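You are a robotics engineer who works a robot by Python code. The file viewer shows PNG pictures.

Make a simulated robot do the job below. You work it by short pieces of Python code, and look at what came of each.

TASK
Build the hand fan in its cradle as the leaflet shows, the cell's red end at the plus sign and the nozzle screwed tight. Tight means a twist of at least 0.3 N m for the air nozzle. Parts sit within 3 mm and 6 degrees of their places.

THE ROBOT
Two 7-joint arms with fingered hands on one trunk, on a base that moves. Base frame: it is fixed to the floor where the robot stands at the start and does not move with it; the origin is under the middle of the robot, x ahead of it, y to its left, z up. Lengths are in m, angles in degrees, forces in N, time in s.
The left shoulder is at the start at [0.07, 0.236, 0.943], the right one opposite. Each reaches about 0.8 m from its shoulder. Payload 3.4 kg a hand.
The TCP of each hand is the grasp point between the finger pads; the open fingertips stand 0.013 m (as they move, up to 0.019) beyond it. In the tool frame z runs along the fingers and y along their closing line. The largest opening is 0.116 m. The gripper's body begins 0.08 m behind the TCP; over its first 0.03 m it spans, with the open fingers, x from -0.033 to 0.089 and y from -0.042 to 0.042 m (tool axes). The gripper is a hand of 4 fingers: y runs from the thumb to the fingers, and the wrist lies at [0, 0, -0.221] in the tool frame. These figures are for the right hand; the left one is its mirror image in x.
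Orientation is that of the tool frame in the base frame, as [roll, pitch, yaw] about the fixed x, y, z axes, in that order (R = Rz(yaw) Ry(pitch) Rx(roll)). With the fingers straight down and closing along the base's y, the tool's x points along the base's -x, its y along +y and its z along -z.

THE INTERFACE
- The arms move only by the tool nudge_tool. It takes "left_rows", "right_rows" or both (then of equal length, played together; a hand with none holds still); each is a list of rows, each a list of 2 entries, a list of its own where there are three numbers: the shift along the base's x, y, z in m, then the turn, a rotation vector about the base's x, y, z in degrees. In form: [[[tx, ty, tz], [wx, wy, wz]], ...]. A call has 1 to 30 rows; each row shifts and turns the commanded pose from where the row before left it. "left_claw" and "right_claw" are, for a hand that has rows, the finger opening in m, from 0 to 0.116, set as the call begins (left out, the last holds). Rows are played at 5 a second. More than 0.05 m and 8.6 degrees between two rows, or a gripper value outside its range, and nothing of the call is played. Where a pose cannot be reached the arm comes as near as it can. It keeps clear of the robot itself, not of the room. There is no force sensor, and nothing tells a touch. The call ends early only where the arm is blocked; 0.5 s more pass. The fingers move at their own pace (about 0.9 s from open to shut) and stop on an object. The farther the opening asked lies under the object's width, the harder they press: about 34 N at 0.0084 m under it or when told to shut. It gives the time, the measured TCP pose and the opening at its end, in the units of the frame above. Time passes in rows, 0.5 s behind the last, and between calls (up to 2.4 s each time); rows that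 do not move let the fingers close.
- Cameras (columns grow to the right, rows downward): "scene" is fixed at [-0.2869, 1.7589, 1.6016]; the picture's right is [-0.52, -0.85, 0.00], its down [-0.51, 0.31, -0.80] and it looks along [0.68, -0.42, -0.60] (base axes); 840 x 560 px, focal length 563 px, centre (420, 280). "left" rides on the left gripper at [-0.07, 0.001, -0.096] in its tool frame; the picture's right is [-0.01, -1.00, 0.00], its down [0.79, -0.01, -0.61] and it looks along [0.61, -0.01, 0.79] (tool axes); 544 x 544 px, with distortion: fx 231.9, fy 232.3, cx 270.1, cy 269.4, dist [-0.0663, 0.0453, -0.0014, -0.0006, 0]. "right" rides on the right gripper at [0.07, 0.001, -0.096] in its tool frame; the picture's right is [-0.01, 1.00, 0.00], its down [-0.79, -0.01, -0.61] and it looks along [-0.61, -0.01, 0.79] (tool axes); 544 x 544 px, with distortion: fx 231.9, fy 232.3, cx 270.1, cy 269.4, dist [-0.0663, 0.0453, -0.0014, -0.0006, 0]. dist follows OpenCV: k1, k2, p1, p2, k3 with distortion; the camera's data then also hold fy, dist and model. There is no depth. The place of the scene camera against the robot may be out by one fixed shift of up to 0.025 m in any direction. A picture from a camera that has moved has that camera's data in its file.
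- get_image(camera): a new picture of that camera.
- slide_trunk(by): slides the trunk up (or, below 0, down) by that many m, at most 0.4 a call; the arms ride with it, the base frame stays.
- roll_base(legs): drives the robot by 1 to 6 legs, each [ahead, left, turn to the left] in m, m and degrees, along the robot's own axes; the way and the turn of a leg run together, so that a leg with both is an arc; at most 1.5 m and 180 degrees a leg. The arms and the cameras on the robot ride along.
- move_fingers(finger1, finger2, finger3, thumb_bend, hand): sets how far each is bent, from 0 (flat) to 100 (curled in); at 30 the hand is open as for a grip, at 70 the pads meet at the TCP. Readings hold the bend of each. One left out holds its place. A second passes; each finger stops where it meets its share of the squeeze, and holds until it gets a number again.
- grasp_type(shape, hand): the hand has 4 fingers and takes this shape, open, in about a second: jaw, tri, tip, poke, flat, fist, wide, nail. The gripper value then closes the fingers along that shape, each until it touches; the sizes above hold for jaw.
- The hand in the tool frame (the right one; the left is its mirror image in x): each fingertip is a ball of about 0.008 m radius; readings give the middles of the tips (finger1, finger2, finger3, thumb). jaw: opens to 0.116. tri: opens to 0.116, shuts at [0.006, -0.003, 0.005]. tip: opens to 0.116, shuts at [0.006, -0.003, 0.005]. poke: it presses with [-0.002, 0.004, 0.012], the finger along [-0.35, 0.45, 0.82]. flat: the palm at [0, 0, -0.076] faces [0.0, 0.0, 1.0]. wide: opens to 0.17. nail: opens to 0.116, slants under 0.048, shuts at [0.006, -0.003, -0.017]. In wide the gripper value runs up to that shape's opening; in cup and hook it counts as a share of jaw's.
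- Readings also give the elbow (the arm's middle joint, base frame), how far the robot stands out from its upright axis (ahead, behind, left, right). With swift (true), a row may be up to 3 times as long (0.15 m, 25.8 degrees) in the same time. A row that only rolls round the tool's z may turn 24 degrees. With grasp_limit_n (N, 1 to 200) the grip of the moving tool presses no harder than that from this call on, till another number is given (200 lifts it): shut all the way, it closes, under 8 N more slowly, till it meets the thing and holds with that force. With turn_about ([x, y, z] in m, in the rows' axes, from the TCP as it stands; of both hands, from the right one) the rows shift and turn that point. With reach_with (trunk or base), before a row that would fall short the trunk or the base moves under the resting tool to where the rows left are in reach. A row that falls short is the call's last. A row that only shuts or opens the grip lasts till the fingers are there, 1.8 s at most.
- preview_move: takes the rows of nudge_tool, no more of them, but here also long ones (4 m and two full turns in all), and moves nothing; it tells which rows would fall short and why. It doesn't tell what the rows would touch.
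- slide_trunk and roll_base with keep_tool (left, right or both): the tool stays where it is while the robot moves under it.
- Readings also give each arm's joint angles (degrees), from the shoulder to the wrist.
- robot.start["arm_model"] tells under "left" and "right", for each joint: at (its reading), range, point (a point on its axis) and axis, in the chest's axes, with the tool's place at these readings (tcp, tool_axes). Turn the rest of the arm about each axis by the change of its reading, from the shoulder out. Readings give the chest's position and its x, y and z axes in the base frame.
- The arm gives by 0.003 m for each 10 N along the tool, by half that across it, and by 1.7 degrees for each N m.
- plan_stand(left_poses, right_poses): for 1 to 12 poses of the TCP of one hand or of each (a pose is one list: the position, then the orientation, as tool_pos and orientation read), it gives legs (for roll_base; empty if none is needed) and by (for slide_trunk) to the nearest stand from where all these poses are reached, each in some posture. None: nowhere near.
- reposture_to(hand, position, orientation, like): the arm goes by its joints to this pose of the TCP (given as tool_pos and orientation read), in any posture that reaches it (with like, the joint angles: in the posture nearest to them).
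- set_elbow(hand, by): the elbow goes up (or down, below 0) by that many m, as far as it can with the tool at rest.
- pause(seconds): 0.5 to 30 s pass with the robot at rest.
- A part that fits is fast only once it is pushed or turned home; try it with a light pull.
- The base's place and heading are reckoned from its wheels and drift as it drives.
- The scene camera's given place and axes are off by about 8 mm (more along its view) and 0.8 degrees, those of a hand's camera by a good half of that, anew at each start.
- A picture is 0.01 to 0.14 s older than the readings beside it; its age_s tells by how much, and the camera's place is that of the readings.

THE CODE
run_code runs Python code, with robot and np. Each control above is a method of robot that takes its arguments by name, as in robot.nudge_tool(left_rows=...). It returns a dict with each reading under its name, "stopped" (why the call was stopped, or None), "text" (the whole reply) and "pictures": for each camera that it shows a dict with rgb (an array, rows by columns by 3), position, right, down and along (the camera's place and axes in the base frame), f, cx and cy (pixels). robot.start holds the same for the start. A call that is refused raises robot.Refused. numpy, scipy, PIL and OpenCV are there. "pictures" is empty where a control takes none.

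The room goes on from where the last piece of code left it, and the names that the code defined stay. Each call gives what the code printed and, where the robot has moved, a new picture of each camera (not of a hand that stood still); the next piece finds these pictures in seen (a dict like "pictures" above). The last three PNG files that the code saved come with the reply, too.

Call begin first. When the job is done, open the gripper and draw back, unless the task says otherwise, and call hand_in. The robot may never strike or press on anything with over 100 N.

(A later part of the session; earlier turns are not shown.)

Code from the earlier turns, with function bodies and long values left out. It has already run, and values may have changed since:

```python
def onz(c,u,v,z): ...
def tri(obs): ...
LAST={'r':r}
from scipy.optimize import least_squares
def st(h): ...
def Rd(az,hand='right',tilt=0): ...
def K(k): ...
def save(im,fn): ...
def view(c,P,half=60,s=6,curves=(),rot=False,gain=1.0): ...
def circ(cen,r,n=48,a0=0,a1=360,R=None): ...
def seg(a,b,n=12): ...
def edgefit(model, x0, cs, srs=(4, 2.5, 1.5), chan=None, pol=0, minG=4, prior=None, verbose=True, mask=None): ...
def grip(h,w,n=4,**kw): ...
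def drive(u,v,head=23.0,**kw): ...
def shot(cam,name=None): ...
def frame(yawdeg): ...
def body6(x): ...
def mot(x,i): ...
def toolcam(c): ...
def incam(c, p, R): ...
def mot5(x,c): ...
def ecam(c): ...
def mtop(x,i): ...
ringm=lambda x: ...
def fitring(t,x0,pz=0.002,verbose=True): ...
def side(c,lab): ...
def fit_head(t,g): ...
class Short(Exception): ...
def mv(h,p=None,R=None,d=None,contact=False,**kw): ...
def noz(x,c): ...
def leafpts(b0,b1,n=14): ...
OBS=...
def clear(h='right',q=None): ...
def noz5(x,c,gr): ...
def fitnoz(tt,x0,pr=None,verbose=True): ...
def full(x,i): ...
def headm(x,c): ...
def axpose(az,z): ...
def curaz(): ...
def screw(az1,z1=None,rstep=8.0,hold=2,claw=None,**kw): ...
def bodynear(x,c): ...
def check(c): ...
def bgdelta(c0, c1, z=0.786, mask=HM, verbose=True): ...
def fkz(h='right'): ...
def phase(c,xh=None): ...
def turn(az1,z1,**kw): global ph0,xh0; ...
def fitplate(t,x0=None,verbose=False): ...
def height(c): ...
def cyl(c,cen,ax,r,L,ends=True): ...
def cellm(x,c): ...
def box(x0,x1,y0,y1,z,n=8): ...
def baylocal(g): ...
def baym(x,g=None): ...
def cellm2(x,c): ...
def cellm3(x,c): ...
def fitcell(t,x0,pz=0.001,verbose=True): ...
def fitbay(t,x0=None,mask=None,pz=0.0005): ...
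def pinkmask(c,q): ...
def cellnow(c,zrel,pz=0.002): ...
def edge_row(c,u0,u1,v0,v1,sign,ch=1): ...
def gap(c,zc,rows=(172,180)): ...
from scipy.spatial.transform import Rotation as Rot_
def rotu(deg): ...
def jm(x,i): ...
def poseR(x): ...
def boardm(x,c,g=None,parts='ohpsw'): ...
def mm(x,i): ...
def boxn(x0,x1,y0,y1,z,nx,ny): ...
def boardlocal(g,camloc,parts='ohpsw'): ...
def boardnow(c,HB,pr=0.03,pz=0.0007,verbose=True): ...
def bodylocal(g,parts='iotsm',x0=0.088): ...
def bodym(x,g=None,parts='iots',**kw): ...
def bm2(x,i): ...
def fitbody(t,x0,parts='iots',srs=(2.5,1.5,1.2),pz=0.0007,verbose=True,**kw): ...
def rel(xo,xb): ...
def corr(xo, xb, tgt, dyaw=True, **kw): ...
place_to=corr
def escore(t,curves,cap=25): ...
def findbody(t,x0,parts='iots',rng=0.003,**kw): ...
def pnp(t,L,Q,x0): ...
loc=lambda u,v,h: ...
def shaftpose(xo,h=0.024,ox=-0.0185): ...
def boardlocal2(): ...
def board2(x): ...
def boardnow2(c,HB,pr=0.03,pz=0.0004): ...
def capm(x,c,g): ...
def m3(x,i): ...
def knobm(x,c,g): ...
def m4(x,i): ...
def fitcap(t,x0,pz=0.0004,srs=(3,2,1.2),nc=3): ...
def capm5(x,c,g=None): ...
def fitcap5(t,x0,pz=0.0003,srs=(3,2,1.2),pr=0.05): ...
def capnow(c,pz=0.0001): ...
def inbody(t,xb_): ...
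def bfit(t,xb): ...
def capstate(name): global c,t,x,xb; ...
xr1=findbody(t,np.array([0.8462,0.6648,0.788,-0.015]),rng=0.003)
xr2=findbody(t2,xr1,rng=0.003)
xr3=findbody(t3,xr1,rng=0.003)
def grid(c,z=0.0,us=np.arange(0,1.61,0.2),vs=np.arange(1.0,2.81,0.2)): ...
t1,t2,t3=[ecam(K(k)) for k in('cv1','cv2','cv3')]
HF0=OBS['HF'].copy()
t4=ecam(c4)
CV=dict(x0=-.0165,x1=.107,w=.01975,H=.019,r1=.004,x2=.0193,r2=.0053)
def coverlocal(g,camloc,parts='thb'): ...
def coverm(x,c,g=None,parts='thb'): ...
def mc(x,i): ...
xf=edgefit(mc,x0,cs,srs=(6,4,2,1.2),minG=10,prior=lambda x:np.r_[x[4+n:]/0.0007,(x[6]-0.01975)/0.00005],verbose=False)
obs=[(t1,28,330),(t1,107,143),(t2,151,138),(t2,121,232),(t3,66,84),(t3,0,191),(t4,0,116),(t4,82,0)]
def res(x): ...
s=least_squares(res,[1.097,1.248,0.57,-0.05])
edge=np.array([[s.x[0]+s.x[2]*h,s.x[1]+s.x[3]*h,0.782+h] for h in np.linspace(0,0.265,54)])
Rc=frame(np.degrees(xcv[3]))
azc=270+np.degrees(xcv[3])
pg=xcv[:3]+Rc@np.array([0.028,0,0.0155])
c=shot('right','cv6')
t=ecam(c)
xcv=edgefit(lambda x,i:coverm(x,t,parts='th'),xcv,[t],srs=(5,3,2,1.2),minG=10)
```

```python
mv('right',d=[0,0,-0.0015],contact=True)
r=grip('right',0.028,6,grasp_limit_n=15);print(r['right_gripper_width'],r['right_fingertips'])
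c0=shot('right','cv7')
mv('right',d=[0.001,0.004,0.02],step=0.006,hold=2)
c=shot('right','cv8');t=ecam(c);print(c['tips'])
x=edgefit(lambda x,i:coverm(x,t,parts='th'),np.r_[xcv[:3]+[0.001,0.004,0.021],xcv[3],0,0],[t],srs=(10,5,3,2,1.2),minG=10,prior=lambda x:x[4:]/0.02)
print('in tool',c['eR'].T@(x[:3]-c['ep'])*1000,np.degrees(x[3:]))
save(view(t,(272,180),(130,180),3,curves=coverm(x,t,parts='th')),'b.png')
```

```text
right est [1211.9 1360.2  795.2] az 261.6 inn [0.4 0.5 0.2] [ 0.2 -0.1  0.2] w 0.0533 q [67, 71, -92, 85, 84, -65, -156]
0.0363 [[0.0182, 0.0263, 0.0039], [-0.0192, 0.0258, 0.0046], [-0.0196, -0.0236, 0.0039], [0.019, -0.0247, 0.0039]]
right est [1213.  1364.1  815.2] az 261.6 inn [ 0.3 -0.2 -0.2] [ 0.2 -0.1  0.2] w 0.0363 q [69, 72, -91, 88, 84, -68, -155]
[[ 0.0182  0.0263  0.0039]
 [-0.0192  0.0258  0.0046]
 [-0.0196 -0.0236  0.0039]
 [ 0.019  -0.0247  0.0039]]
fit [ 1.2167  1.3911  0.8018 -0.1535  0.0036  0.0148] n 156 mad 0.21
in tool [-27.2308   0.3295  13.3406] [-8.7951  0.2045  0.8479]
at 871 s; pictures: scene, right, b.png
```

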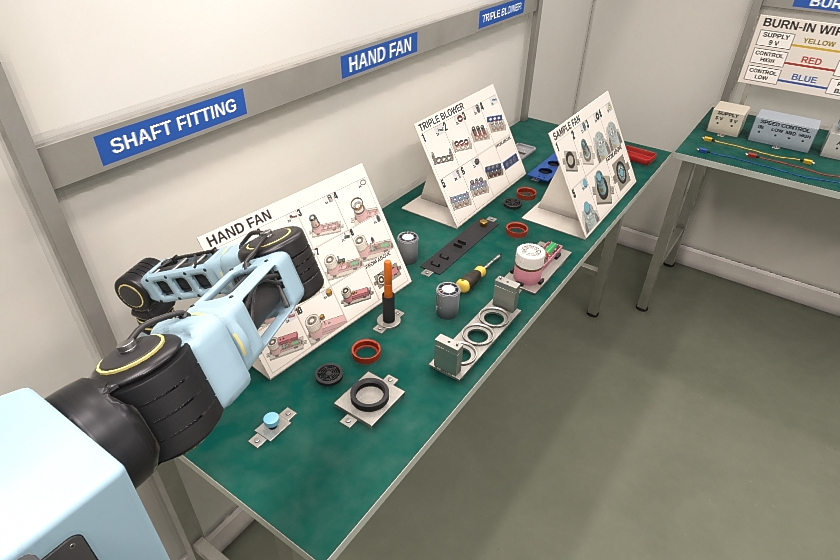

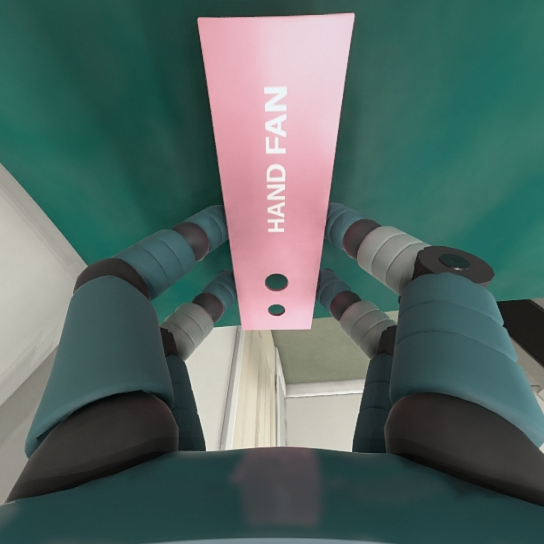

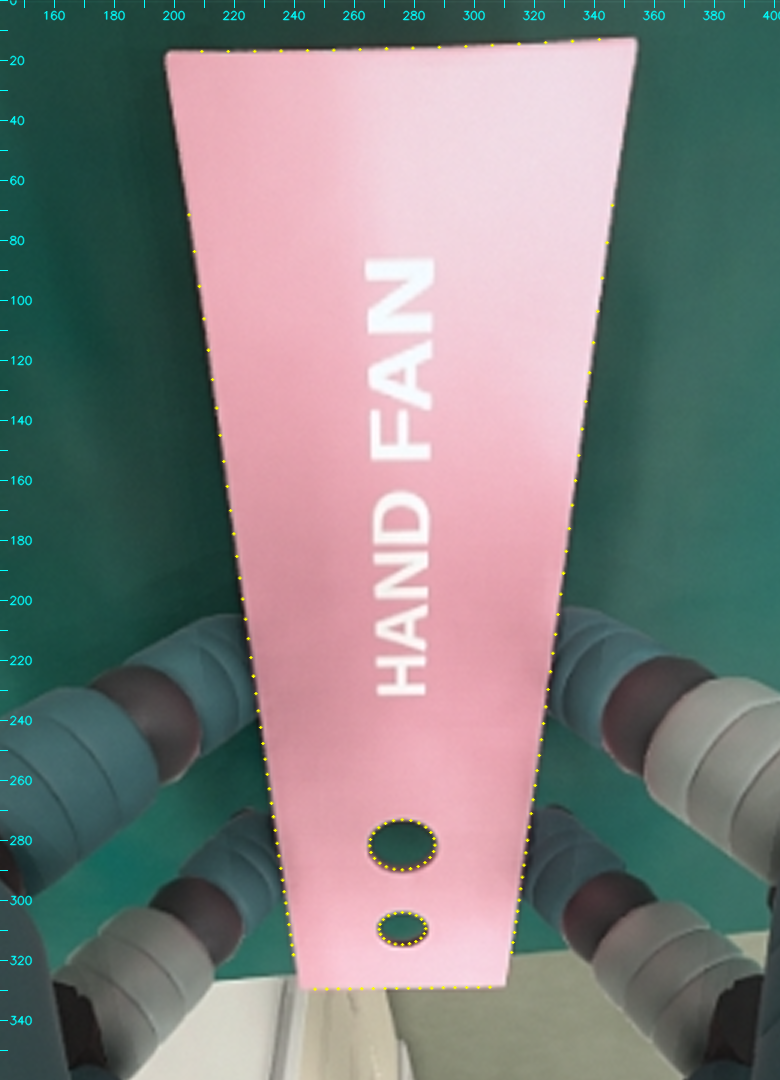

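```python
t6=ecam(K('cv6'));x6b=edgefit(lambda x,i:coverm(x,t6,parts='th'),np.r_[xcv[:4],0,0],[t6],srs=(10,5,3,2,1.2),minG=10,prior=lambda x:x[4:]/0.02);print('flat-on-table fit',np.degrees(x6b[3:]))
HV=dict(p=c['eR'].T@(x[:3]-c['ep']),R=c['eR'].T@poseR(x))
mv('right',d=[0,0.03,0.03],step=0.012);clear()
mv('right',np.array([1.15,1.44,0.96]),step=0.025);clear()
mv('right',np.array([1.10,1.50,1.10]),Rd(255),step=0.025);clear();st('right')
print(LAST['r']['stands out'])
r=drive(0.44,1.80);print(r['stopped'],r['robot x, y, heading'])
```

```text
fit [ 1.2161  1.3869  0.7814 -0.146  -0.0013  0.0128] n 158 mad 0.17
flat-on-table fit [-8.3627 -0.076   0.732 ]
right est [1212.8 1394.1  845.3] az 261.6 inn [-1.  -0.3  0.6] [ 0.2 -0.2  0.2] w 0.0363 q [71, 73, -89, 95, 83, -73, -149]
  clear: upper 272(HF), fore 97(HF), hand 95(HF), cam 44(HF) elbow [0.932 1.307 1.159]
right est [1149.5 1440.   960. ] az 261.6 inn [-1.6  0.1 -0.1] [-0.  -0.3  0.3] w 0.0363 q [79, 86, -80, 120, 88, -88, -138]
  clear: upper 330(HF), fore 130(rail), hand 135(rail), cam 131(HF) elbow [0.879 1.291 1.188]
right est [1100.  1500.9 1100.3] az 255.0 inn [-0.   2.1  0.8] [-0.2 -0.   0. ] w 0.0362 q [91, 80, -65, 129, 107, -110, -113]
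  clear: upper 323(HF), fore 187(rail), hand 183(rail), cam 224(rail) elbow [0.901 1.297 1.212]
right B [1.1    1.5021 1.1008] az 255.0 z [ 0.001 -0.004 -1.   ] w 0.0362 q [91.3, 80.4, -65.3, 129.3, 107.0, -109.7, -113.4] t 876.0
[0.406, 0.263, 0.571, 0.569]
base [0.4478 1.8028 0.    ] 22.6
None [-0.2922, 1.8345, 22.6]
at 879 s; pictures: scene, right, left
```

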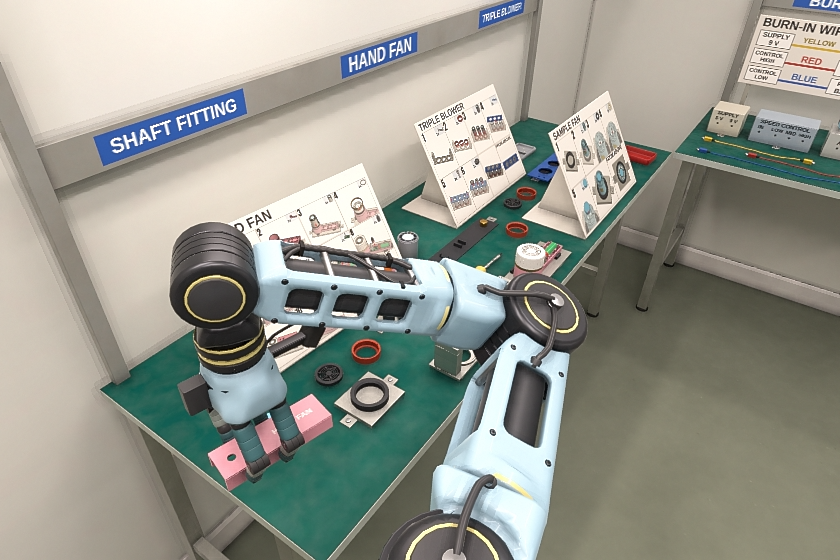

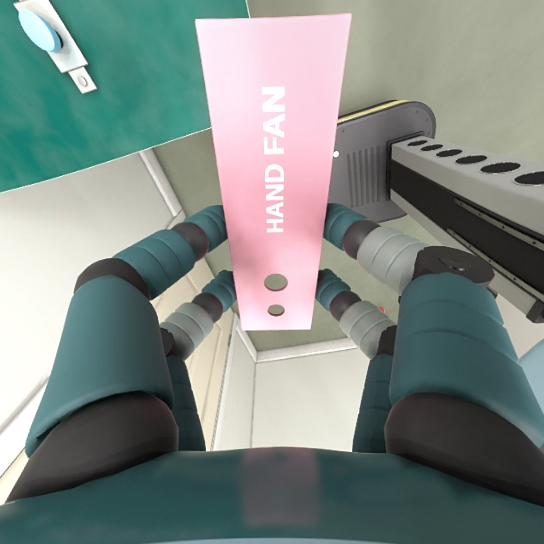

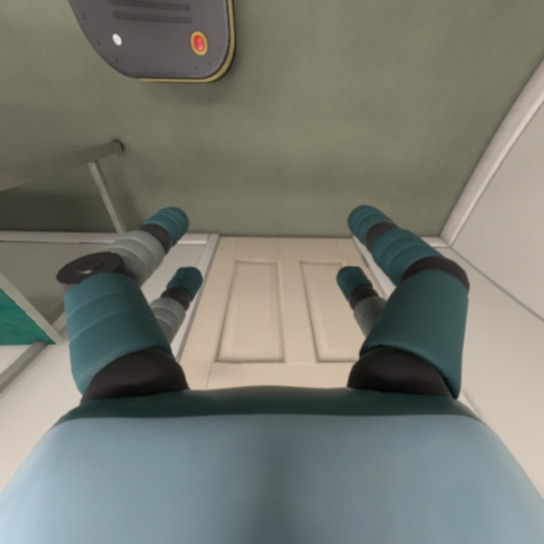

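```python
OBS['HF']=HF0
r=drive(0.44,0.90);print(r['stopped'],r['robot x, y, heading'])
r=drive(0.55,0.90);print(r['stopped'],r['robot x, y, heading']);st('right')
mv('right',np.array([0.90,0.60,0.97]),Rd(262),hold=3);clear()
c=shot('right','cv9');t=ecam(c)
xg=np.array([0.8462,0.6645,0.788,-0.014])
save(view(t,(272,220),(200,200),2,curves=bodym(xg)+[circ(xg[:3]+[0,0,0.077],0.033)]),'b.png')
```

```text
base [0.4343 0.9022 0.    ] 22.1
None [0.0473, 1.0002, 22.1]
base [0.5479 0.8993 0.    ] 22.9
None [0.153, 1.0419, 22.9]
right B [0.8884 0.6031 1.1001] az 255.3 z [ 0.001 -0.002 -1.   ] w 0.036 q [91.3, 80.5, -65.4, 129.3, 107.1, -109.6, -113.4] t 885.7
right est [899.8 600.5 971.1] az 261.9 inn [-0.4  1.   1.9] [ 0.1  0.1 -0.1] w 0.036 q [75, 84, -76, 133, 88, -90, -124]
  clear: upper 247(SF), fore 173(SF), hand 145(SF), cam 106(SF) elbow [0.674 0.392 1.191]
at 887 s; pictures: scene, right, left, b.png
```

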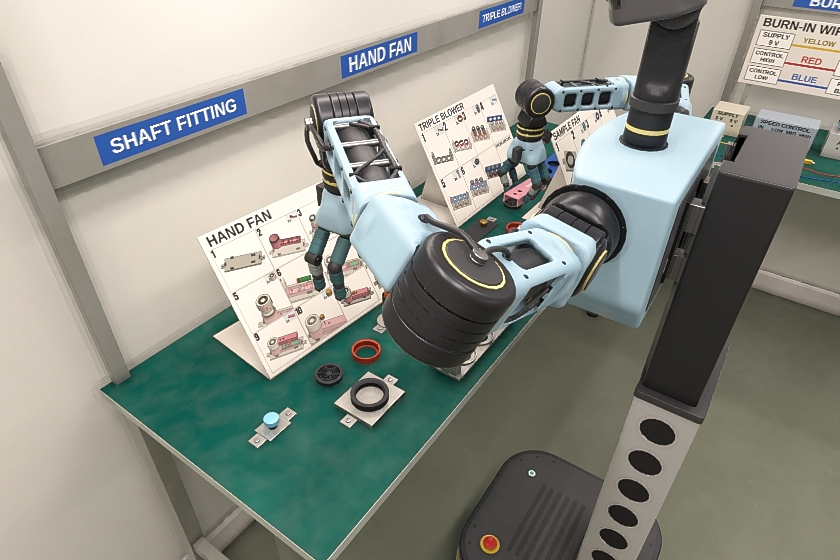

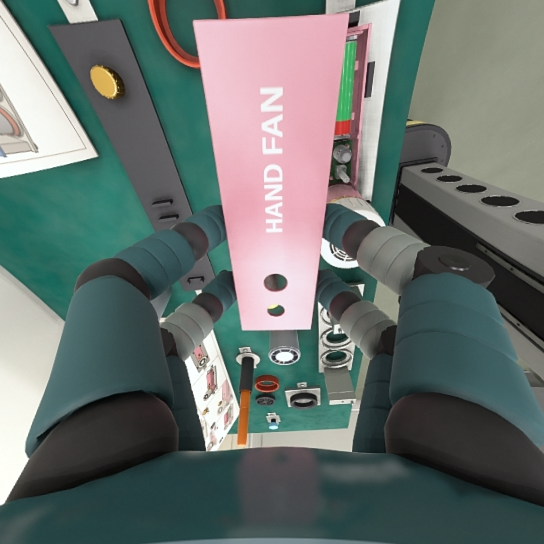

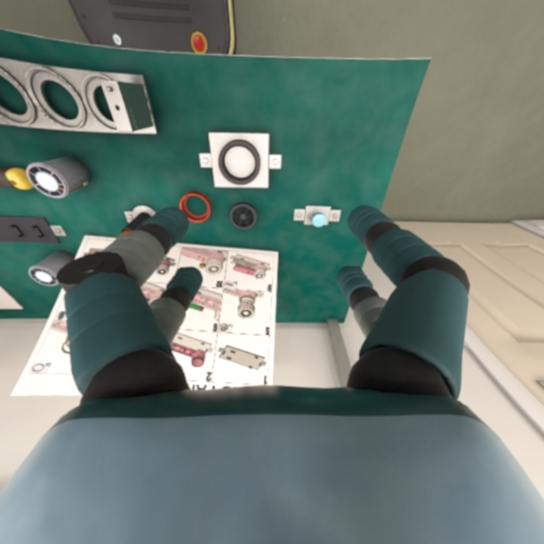

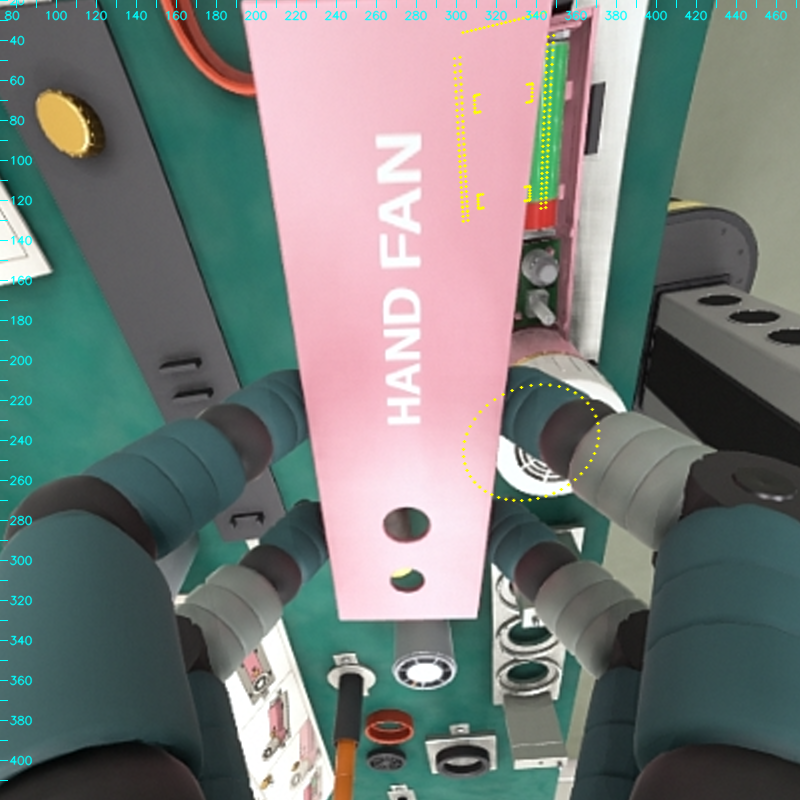

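```python
print(onz(t,344.5,156,0.8247),onz(t,346,177.5,0.831),'knob',onz(t,104,80,0.797))
off=onz(t,344.5,156,0.8247)-np.array([0.8452,0.5942,0.8247]);print(off)
mv('right',np.array([0.895,0.575,0.88])+off,Rd(269),step=0.02,hold=3);clear()
c=shot('right','cv10');t=ecam(c)
print(onz(t,344.5,156,0.8247))
xg=np.r_[xg[:3]+off,xg[3]]
save(view(t,(340,180),(110,180),3,curves=bodym(xg)+[circ(xg[:3]+[0,0,0.077],0.033)]),'b.png')
```

```text
[0.8305 0.5948 0.8247] [0.8302 0.613  0.831 ] knob [1.0357 0.5051 0.797 ]
[-0.0147  0.0006  0.    ]
right est [880.  574.8 879.7] az 269.0 inn [-0.6 -1.9 -0.8] [ 0.1 -0.1 -0.1] w 0.036 q [63, 89, -84, 132, 76, -75, -134]
  clear: upper 265(SF), fore 129(SF), hand 114(SF), cam 65(SF) elbow [0.65  0.388 1.187]
[0.8382 0.5408 0.8247]
at 889 s; pictures: scene, right, b.png
```

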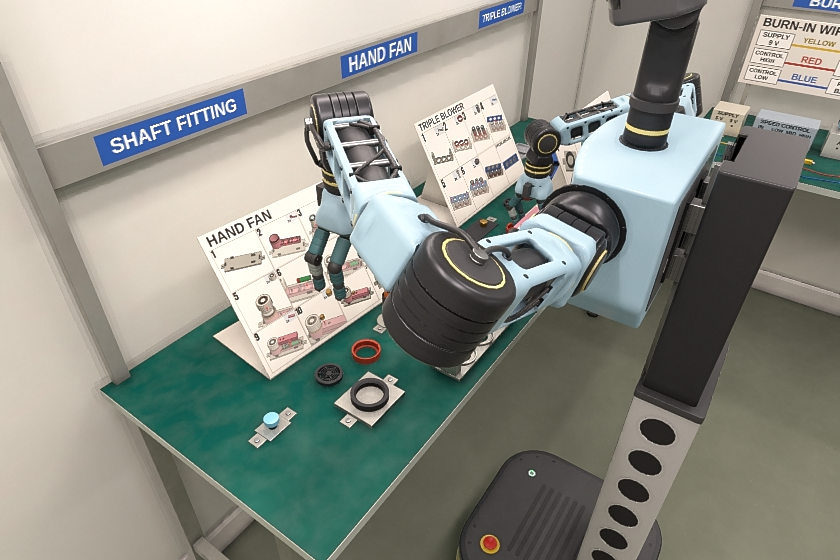

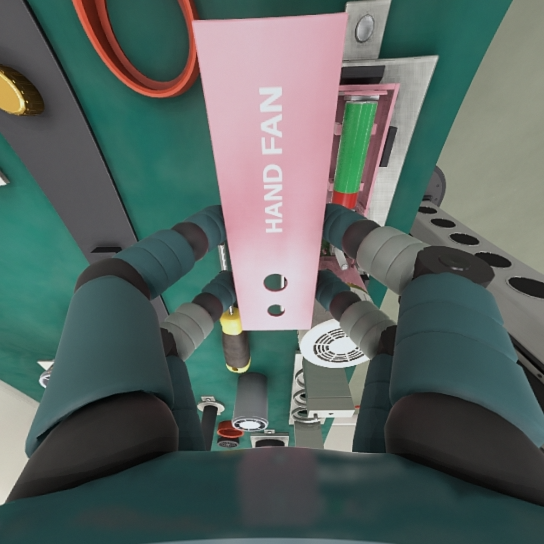

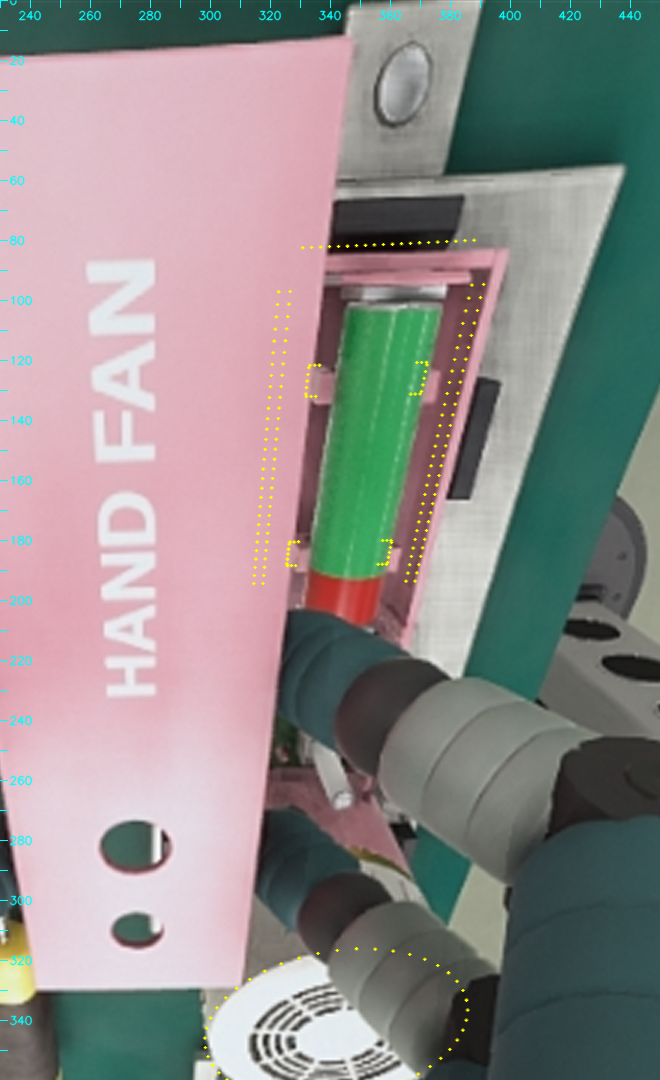

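```python
def wfit(t,xg):
    def mdl(x,i): 
        cu=bodym(x,parts='iots');return [cu[0],cu[2],cu[4][:14]]+cu[5:]
    return edgefit(mdl,xg,[t],srs=(2.5,1.5,1.2),chan=[0,1,0],minG=8,mask=pinkmask,prior=lambda x:np.array([(x[2]-xg[2])/0.001,(x[3]-xg[3])/0.02]))
xb=wfit(t,xg+[-0.0033,0.0012,0,0.0])
save(view(t,(350,150),(70,90),5,curves=bodym(xb)),'b.png')
R1c,R2c,R3c=[inbody(ecam(K(k)),x_) for k,x_ in (('ref1',xr1),('ref2',xr2),('ref3',xr3))]
print('plate',[onz(R1c,u,v,0.0).round(4) for u,v in((169,72),(375,64),(231,352),(322,352))])
print(tri([(R1c,169,72),(R3c,156,221)]))
save(np.hstack([view(K('ref1'),(276,380),(80,80),5),view(K('ref2'),(276,330),(80,80),5)]),'a.png')
```

```text
fit [ 0.8302  0.6664  0.7892 -0.0233] n 97 mad 0.07
plate [array([0.1687, 0.0442, 0.    ]), array([ 0.1688, -0.043 ,  0.    ]), array([-0.0409,  0.045 ,  0.    ]), array([-0.0428, -0.0445,  0.    ])]
(array([0.1701, 0.0286, 0.0302]), [0.0060994778957764026, 0.006099477895776381])
at 889 s; pictures: b.png, a.png
```

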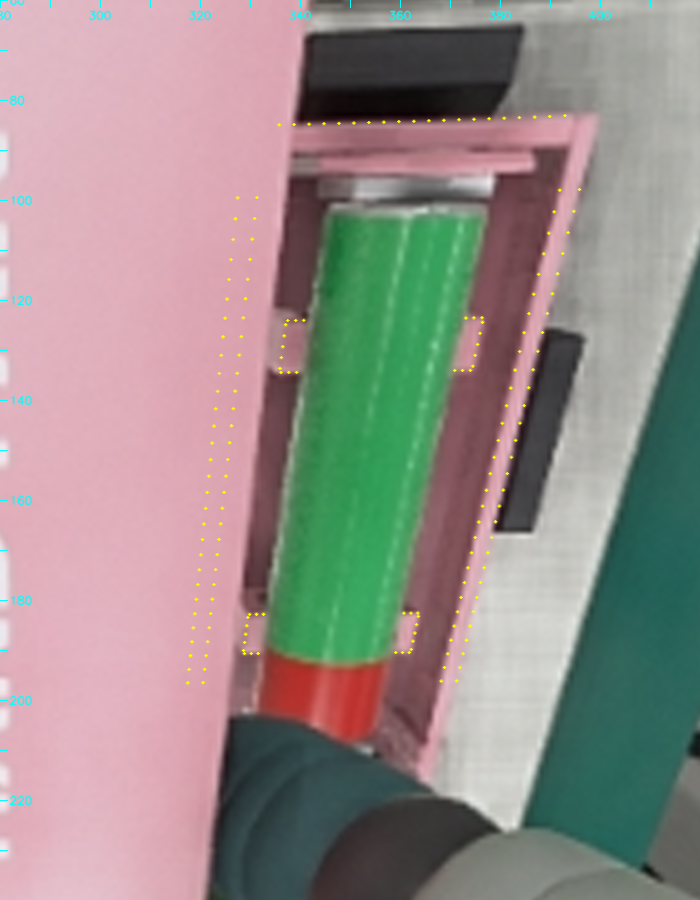

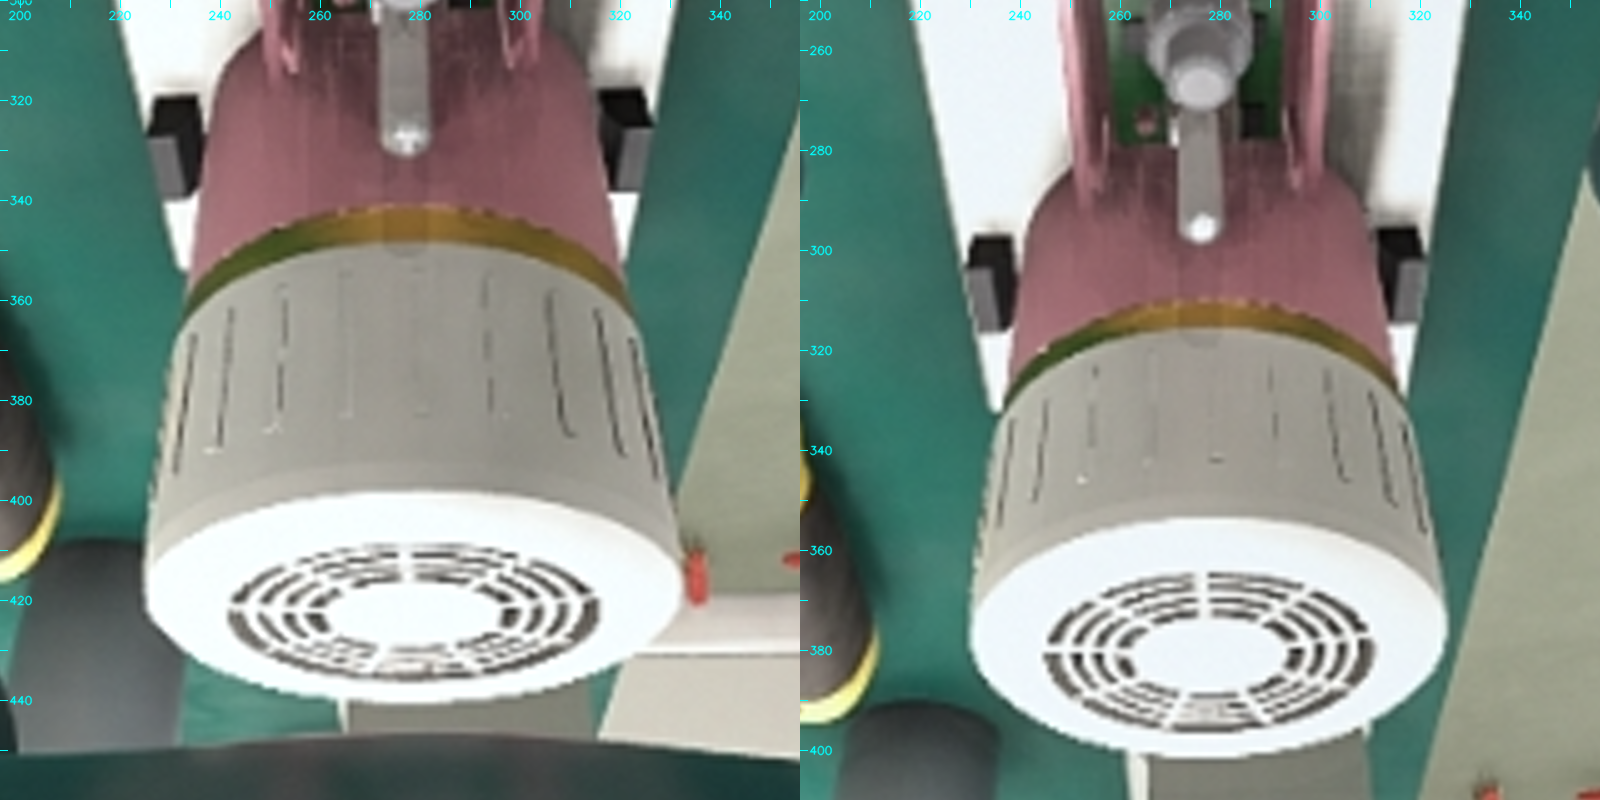

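```python
OG=np.array([0.0445,0.0,-0.0435,0.0,0.0,  0.0,0.0,0.077,0.032, 0.045,0.034])
def outerlocal(g):
    L_=seg([0.03,g[0]+g[1]*(0.03-0.1),g[4]],[0.165,g[0]+g[1]*0.065,g[4]],70);R_=seg([0.03,g[2]+g[3]*(0.03-0.1),g[4]],[0.165,g[2]+g[3]*0.065,g[4]],70)
    return [L_,R_,circ([g[5],g[6],g[7]],g[8],60),circ([g[5],g[6],g[9]],g[10],24,-60,60)]
cb=[R1c,R2c]
for k in('ca18','ca13'):
    tt=ecam(K(k));cb.append(inbody(tt,findbody(tt,np.array([0.8458,0.6651,0.7875,-0.0145]),rng=0.001)))
def notfinger(c,q):
    return ~((q[:,1]>195)&(q[:,1]<345)&(np.abs(q[:,0]-274)>35)&(c.get('block',False)))
og=edgefit(lambda x,i:outerlocal(x),OG,cb,srs=(4,2.5,1.2),minG=15,prior=lambda x:np.array([(x[4])/0.002]))
print((og*1000).round(2))
save(np.hstack([view(c_,(274,240),(130,230),1.5 if 0 else 2,curves=outerlocal(og)) for c_ in cb[:3]]),'a.png')
```

```text
body [845.8 665.2 787.4] -0.88 scores [3265, 3264, 2905, 2760]
 body [845.9 665.1 787.8] -0.81 scores [3558, 3556, 3078, 2967]
fit [ 0.0441 -0.0005 -0.0427  0.      0.0017  0.0016 -0.0001  0.0768  0.0322
  0.0457  0.0331] n 695 mad 0.17
[ 44.09  -0.48 -42.65   0.     1.71   1.56  -0.12  76.78  32.2   45.67
  33.09]
at 889 s; pictures: a.png
```

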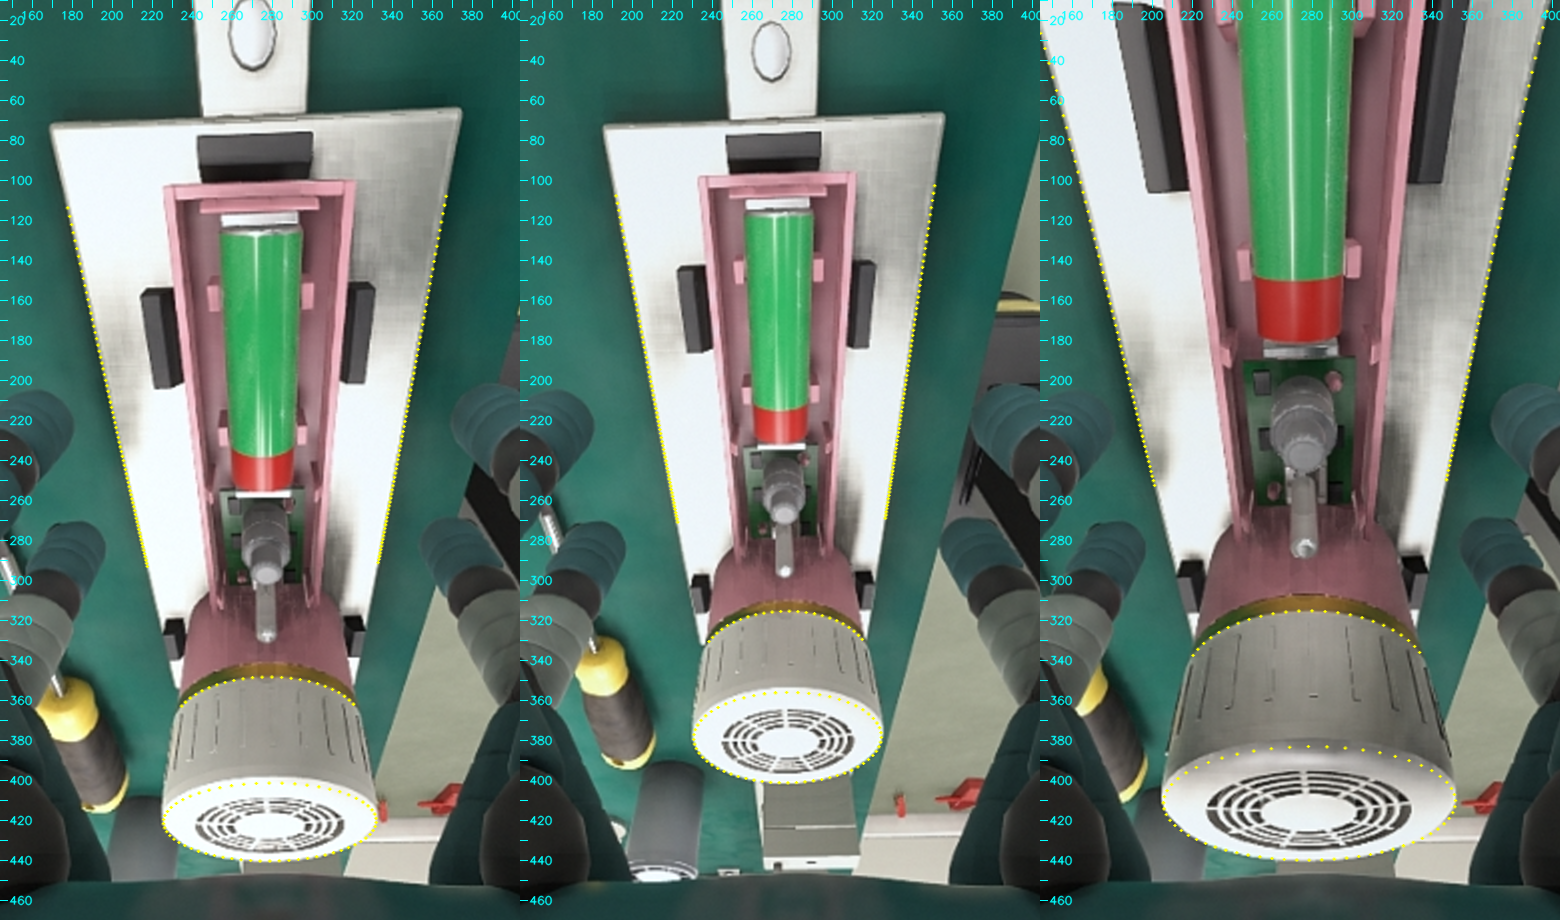

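```python
def outerlocal(g):
    L_=seg([0.085,g[0]+g[1]*(-0.015),g[4]],[0.165,g[0]+g[1]*0.065,g[4]],50);R_=seg([0.085,g[2]+g[3]*(-0.015),g[4]],[0.165,g[2]+g[3]*0.065,g[4]],50)
    return [L_,R_,circ([g[5],g[6],g[7]],g[8],50,95,265),circ([g[11],g[6],g[9]],g[10],24,-60,60)]
og=edgefit(lambda x,i:outerlocal(x),np.r_[og,0.001],cb,srs=(3,2,1.2),minG=12,prior=lambda x:np.array([(x[4])/0.002]))
def outerm(x): R=frame(np.degrees(x[3]));return [np.array(x[:3])+cu@R.T for cu in outerlocal(og)]
def fitouter(t,x0,srs=(4,2.5,1.2),mask=None,verbose=True):
    x=edgefit(lambda x,i:outerm(x),x0,[t],srs=srs,minG=12,mask=mask,verbose=False)
    if verbose: print(' outer',(x[:3]*1000).round(1),'%.2f'%np.degrees(x[3]))
    return x
for c_ in cb:
    x=fitouter(c_,np.array([0.001,0.001,0,np.pi/2]),verbose=False);print((x[:3]*1000).round(2),round(np.degrees(x[3])-90,2))
c=K('cv10');t=ecam(c)
def covernow(c,pr=0.02):
    global HV
    t=ecam(c);o=c['ep']+c['eR']@HV['p'];Rb_=c['eR']@HV['R']
    yaw=np.arctan2(Rb_[1,0],Rb_[0,0])+np.pi/2;w=Rot_.from_matrix(frame(np.degrees(yaw)).T@Rb_).as_rotvec();g=np.r_[o,yaw,w[:2]]
    def mdl(x,i):
        g_=CV;R=poseR(x);L_=[seg([0.048,s*g_['w'],g_['H']],[0.108,s*g_['w'],g_['H']],30) for s in(-1,1)]
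        cu=coverlocal(g_,None,'th');return [np.array(x[:3])+a@R.T for a in L_+[cu[1],cu[3],cu[4],cu[5],cu[0][:8],cu[2][-8:]]]
    x=edgefit(mdl,g,[t],srs=(6,3,2,1.2),minG=8,verbose=False,prior=lambda x:(x[4:]-g[4:])/pr)
    HV=dict(p=c['eR'].T@(x[:3]-c['ep']),R=c['eR'].T@poseR(x))
    print(' cover',(x[:3]*1000).round(1),np.degrees(x[3:]).round(2),'in hand',(HV['p']*1000).round(1),'yaw %.2f'%np.degrees(np.arctan2(HV['R'][1,0],HV['R'][0,0])));return t,x
t,x=covernow(c);print(rel(x,xb))
save(view(t,(272,180),(130,180),3,curves=coverm(x,t,parts='th')),'b.png')
```

```text
fit [ 0.0439  0.0008 -0.0424 -0.0014  0.0022  0.0003 -0.0001  0.0769  0.0311
  0.0455  0.0332  0.0013] n 597 mad 0.17
[-0.05  0.15 -0.05] -0.05
[0.22 0.11 0.12] 0.01
[0.05 0.01 0.05] -0.03
[ 0.24 -0.13  0.15] -0.19
 cover [880.4 602.2 866.5] [-0.78 -0.46  1.09] in hand [-27.4   0.1  13.2] yaw -0.26
(array([0.063 , 0.0516, 0.0772]), np.float64(0.5564329230944782))
at 889 s; pictures: b.png
```

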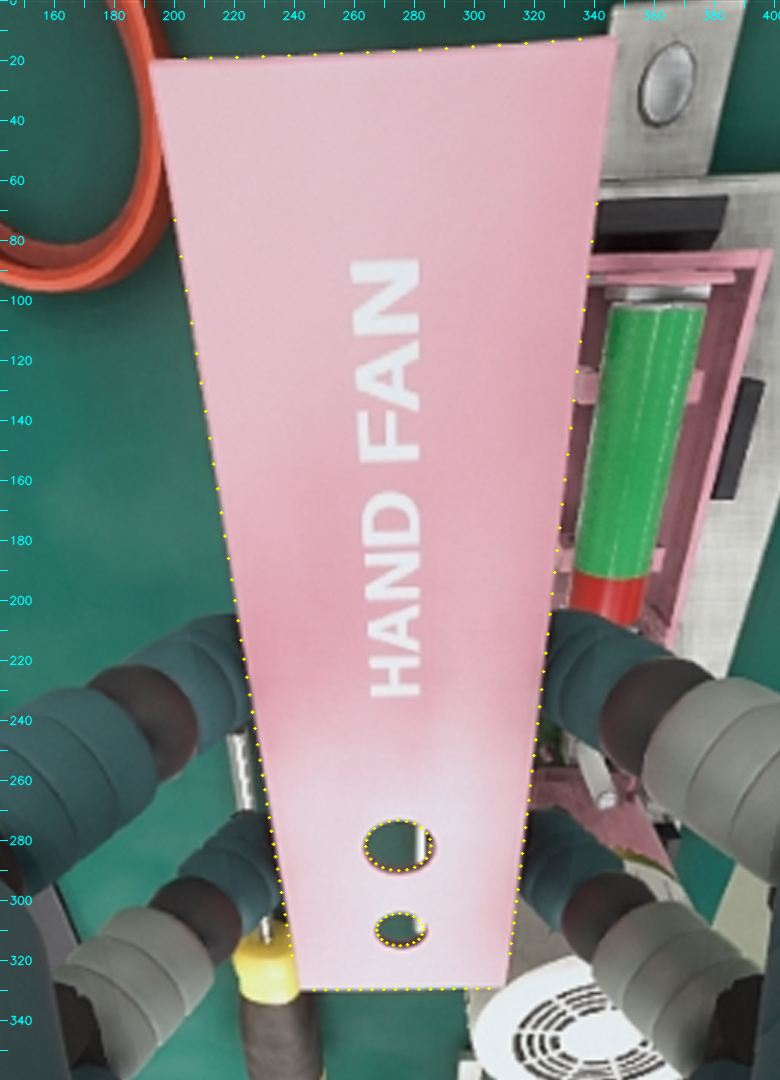

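```python
def covmask(c,q):
    return ~((q[:,1]>197)&(q[:,1]<333))&(q[:,1]<440)&~((q[:,1]>=333)&(np.abs(q[:,0]-274)>62))
def covstate(name):
    global c,t,x,xb
    c=shot('right',name);t,x=covernow(c);xb=fitouter(t,xb,mask=covmask);p,dy=rel(x,xb);print('  cover in body',(p*1000).round(2),'dyaw %.2f'%dy);return p,dy
place_to(x,xb,[0.060,0,0.075],step=0.015)
xx=np.r_[xb[:3]+frame(np.degrees(xb[3]))@np.array([0.060,0,0.075]),xb[3]]
place_to(xx,xb,[0.0555,0,0.050],step=0.008,hold=3);clear()
covstate('cv11')
save(view(t,(272,230),(150,230),2,curves=coverm(x,t,parts='th')+outerm(xb)),'b.png')
```

```text
right est [828.6 578.7 877.4] az 268.4 inn [ 1.2 -1.1 -0. ] [-0.2 -0.1 -0. ] w 0.036 q [60, 97, -86, 142, 71, -72, -131]
right est [829.2 583.2 852.4] az 268.4 inn [ 1.9 -0.2 -0.2] [-0.2  0.2 -0. ] w 0.036 q [57, 94, -88, 140, 67, -69, -128]
  clear: upper 288(SF), fore 155(SF), hand 130(SF), cam 89(SF) elbow [0.627 0.386 1.194]
 cover [829.6 610.5 839.1] [-1.1  -0.29  1.06] in hand [-27.4   0.3  13.3] yaw -0.49
 outer [831.4 665.3 788.6] -1.57
  cover in body [54.84 -0.26 50.45] dyaw 0.47
at 892 s; pictures: scene, right, b.png
```

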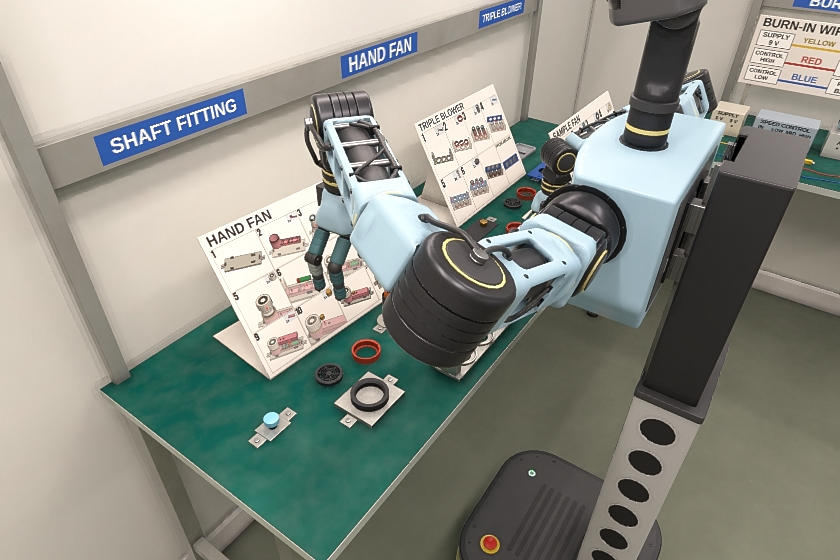

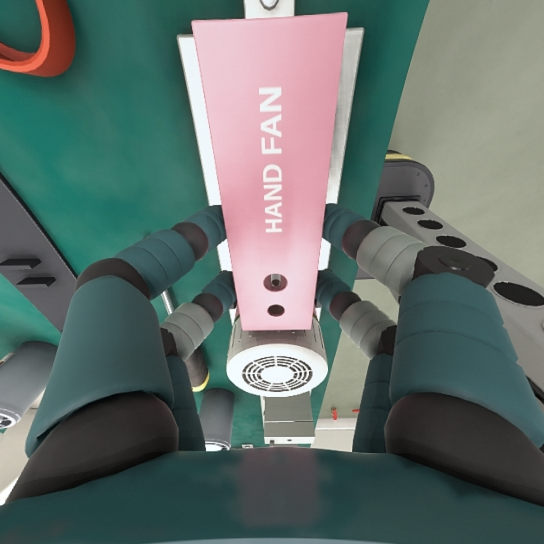

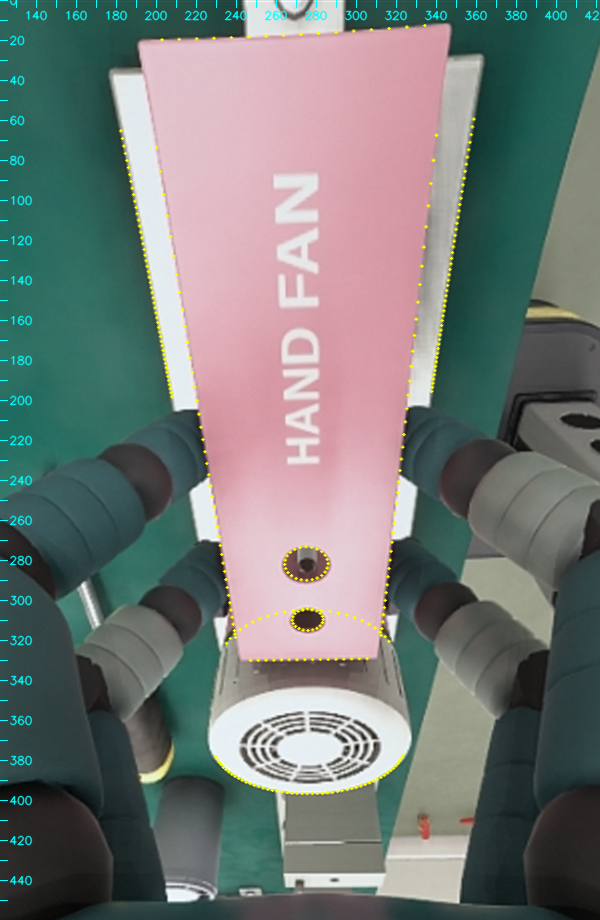

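```python
_ol=outerlocal
def tailseg(g): return [seg([g[0]+g[1]*0.03,0.030,og[4]],[g[0]+g[1]*0.042,0.042,og[4]],10),seg([g[0]-g[1]*0.041,-0.041,og[4]],[g[0]-g[1]*0.029,-0.029,og[4]],10)]
tg=edgefit(lambda x,i:tailseg(x),[0.1685,0],cb[:2],srs=(3,2,1.2),minG=12)
def outerm(x): R=frame(np.degrees(x[3]));return [np.array(x[:3])+cu@R.T for cu in outerlocal(og)+tailseg(tg)]
xb=fitouter(t,xb,mask=covmask);print(rel(x,xb))
place_to(x,xb,[0.0535,0,0.042],step=0.004)
mv('right',d=[0,0,-0.0105],step=0.004,hold=3)
covstate('cv12')
save(view(t,(272,230),(150,230),2,curves=coverm(x,t,parts='th')+outerm(xb)),'b.png')
save(view(t,(275,305),45,9,gain=1.2),'a.png')
```

```text
fit [ 0.1688 -0.0007] n 37 mad 0.18
 outer [831.5 665.4 788.6] -1.59
(array([ 0.0549, -0.0003,  0.0505]), np.float64(0.4872964660900117))
right est [829.2 584.5 843.8] az 267.9 inn [-0.2 -0.5 -0.2] [ 0.  -0.1  0.1] w 0.036 q [56, 93, -89, 139, 65, -68, -127]
right est [829.3 584.4 833.4] az 267.9 inn [ 0.4 -0.4  0.6] [ 0.  -0.1  0.1] w 0.036 q [55, 92, -89, 138, 64, -66, -127]
 cover [830.1 611.7 820.2] [-1.61 -0.34  1.03] in hand [-27.3   0.2  13.3] yaw -0.47
 outer [831.5 665.4 788.1] -1.64
  cover in body [53.71  0.11 32.01] dyaw 0.03
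at 894 s; pictures: scene, right, b.png, a.png
```

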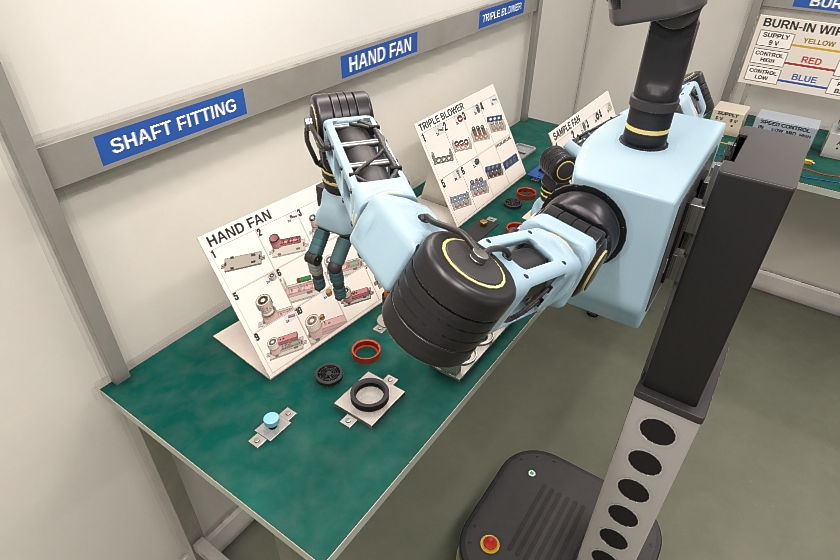

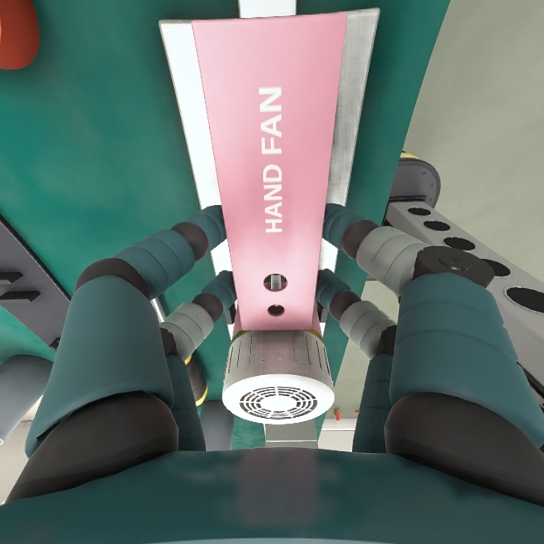

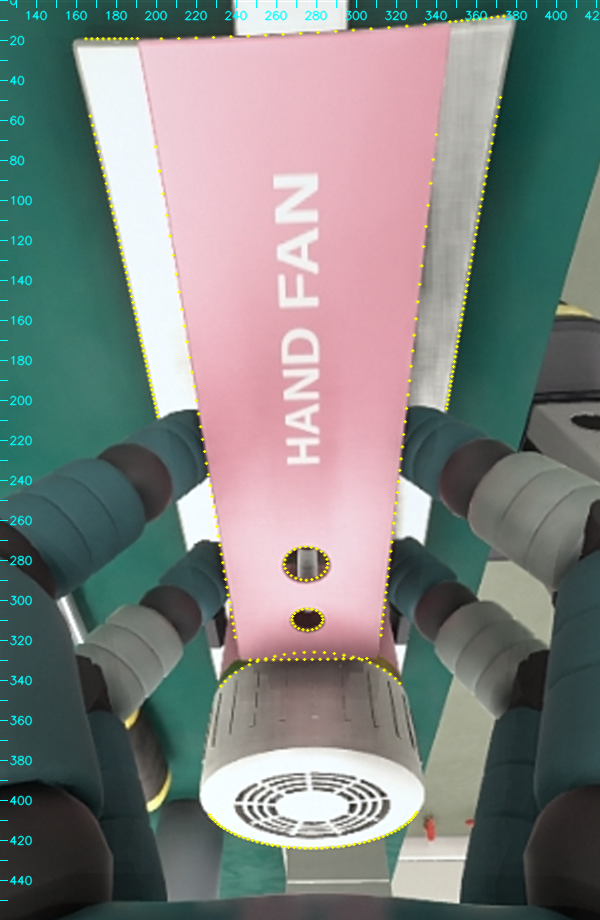

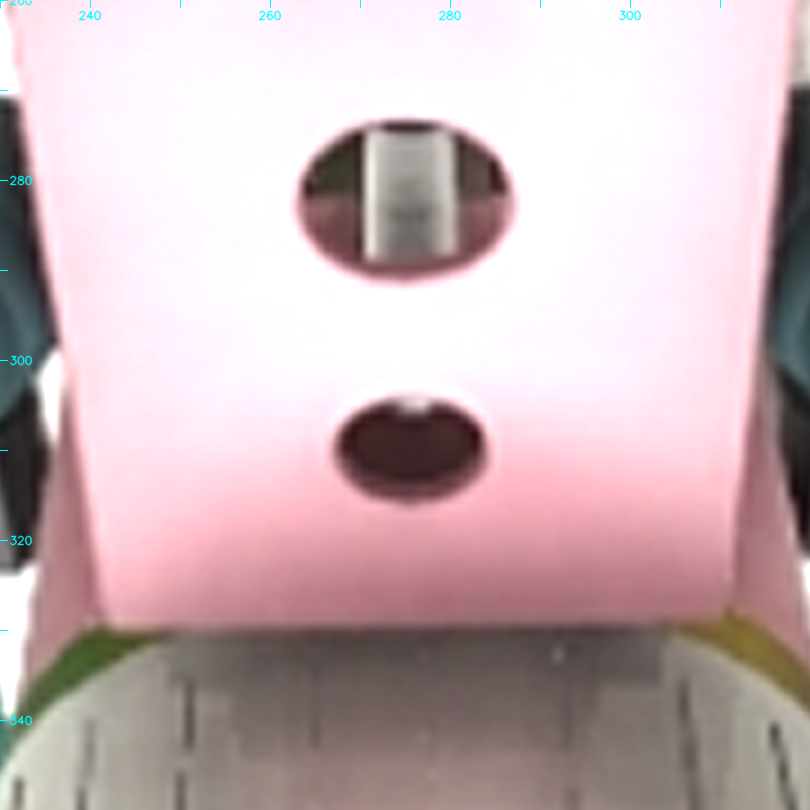

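```python
place_to(x,xb,[0.0515,-0.0001,0.0288],step=0.002,hold=3,contact=True,dyaw=False)
covstate('cv13')
Rb=frame(np.degrees(xb[3]))
save(view(t,(275,305),45,9,gain=1.0,curves=[circ(xb[:3]+Rb@np.array([0.051,-0.0004,0.0428]),0.0026,16)]),'a.png')
```

```text
right est [829.2 586.6 830.2] az 267.9 inn [-0.3 -0.5 -0.6] [ 0.  -0.1  0.1] w 0.0344 q [54, 91, -90, 137, 63, -66, -126]
 cover [830.  613.9 817.1] [-1.52  0.03  0.89] in hand [-27.3   0.2  13.1] yaw -0.57
 outer [831.4 665.3 788.8] -1.66
  cover in body [51.42  0.13 28.37] dyaw 0.14
at 895 s; pictures: scene, right, a.png
```

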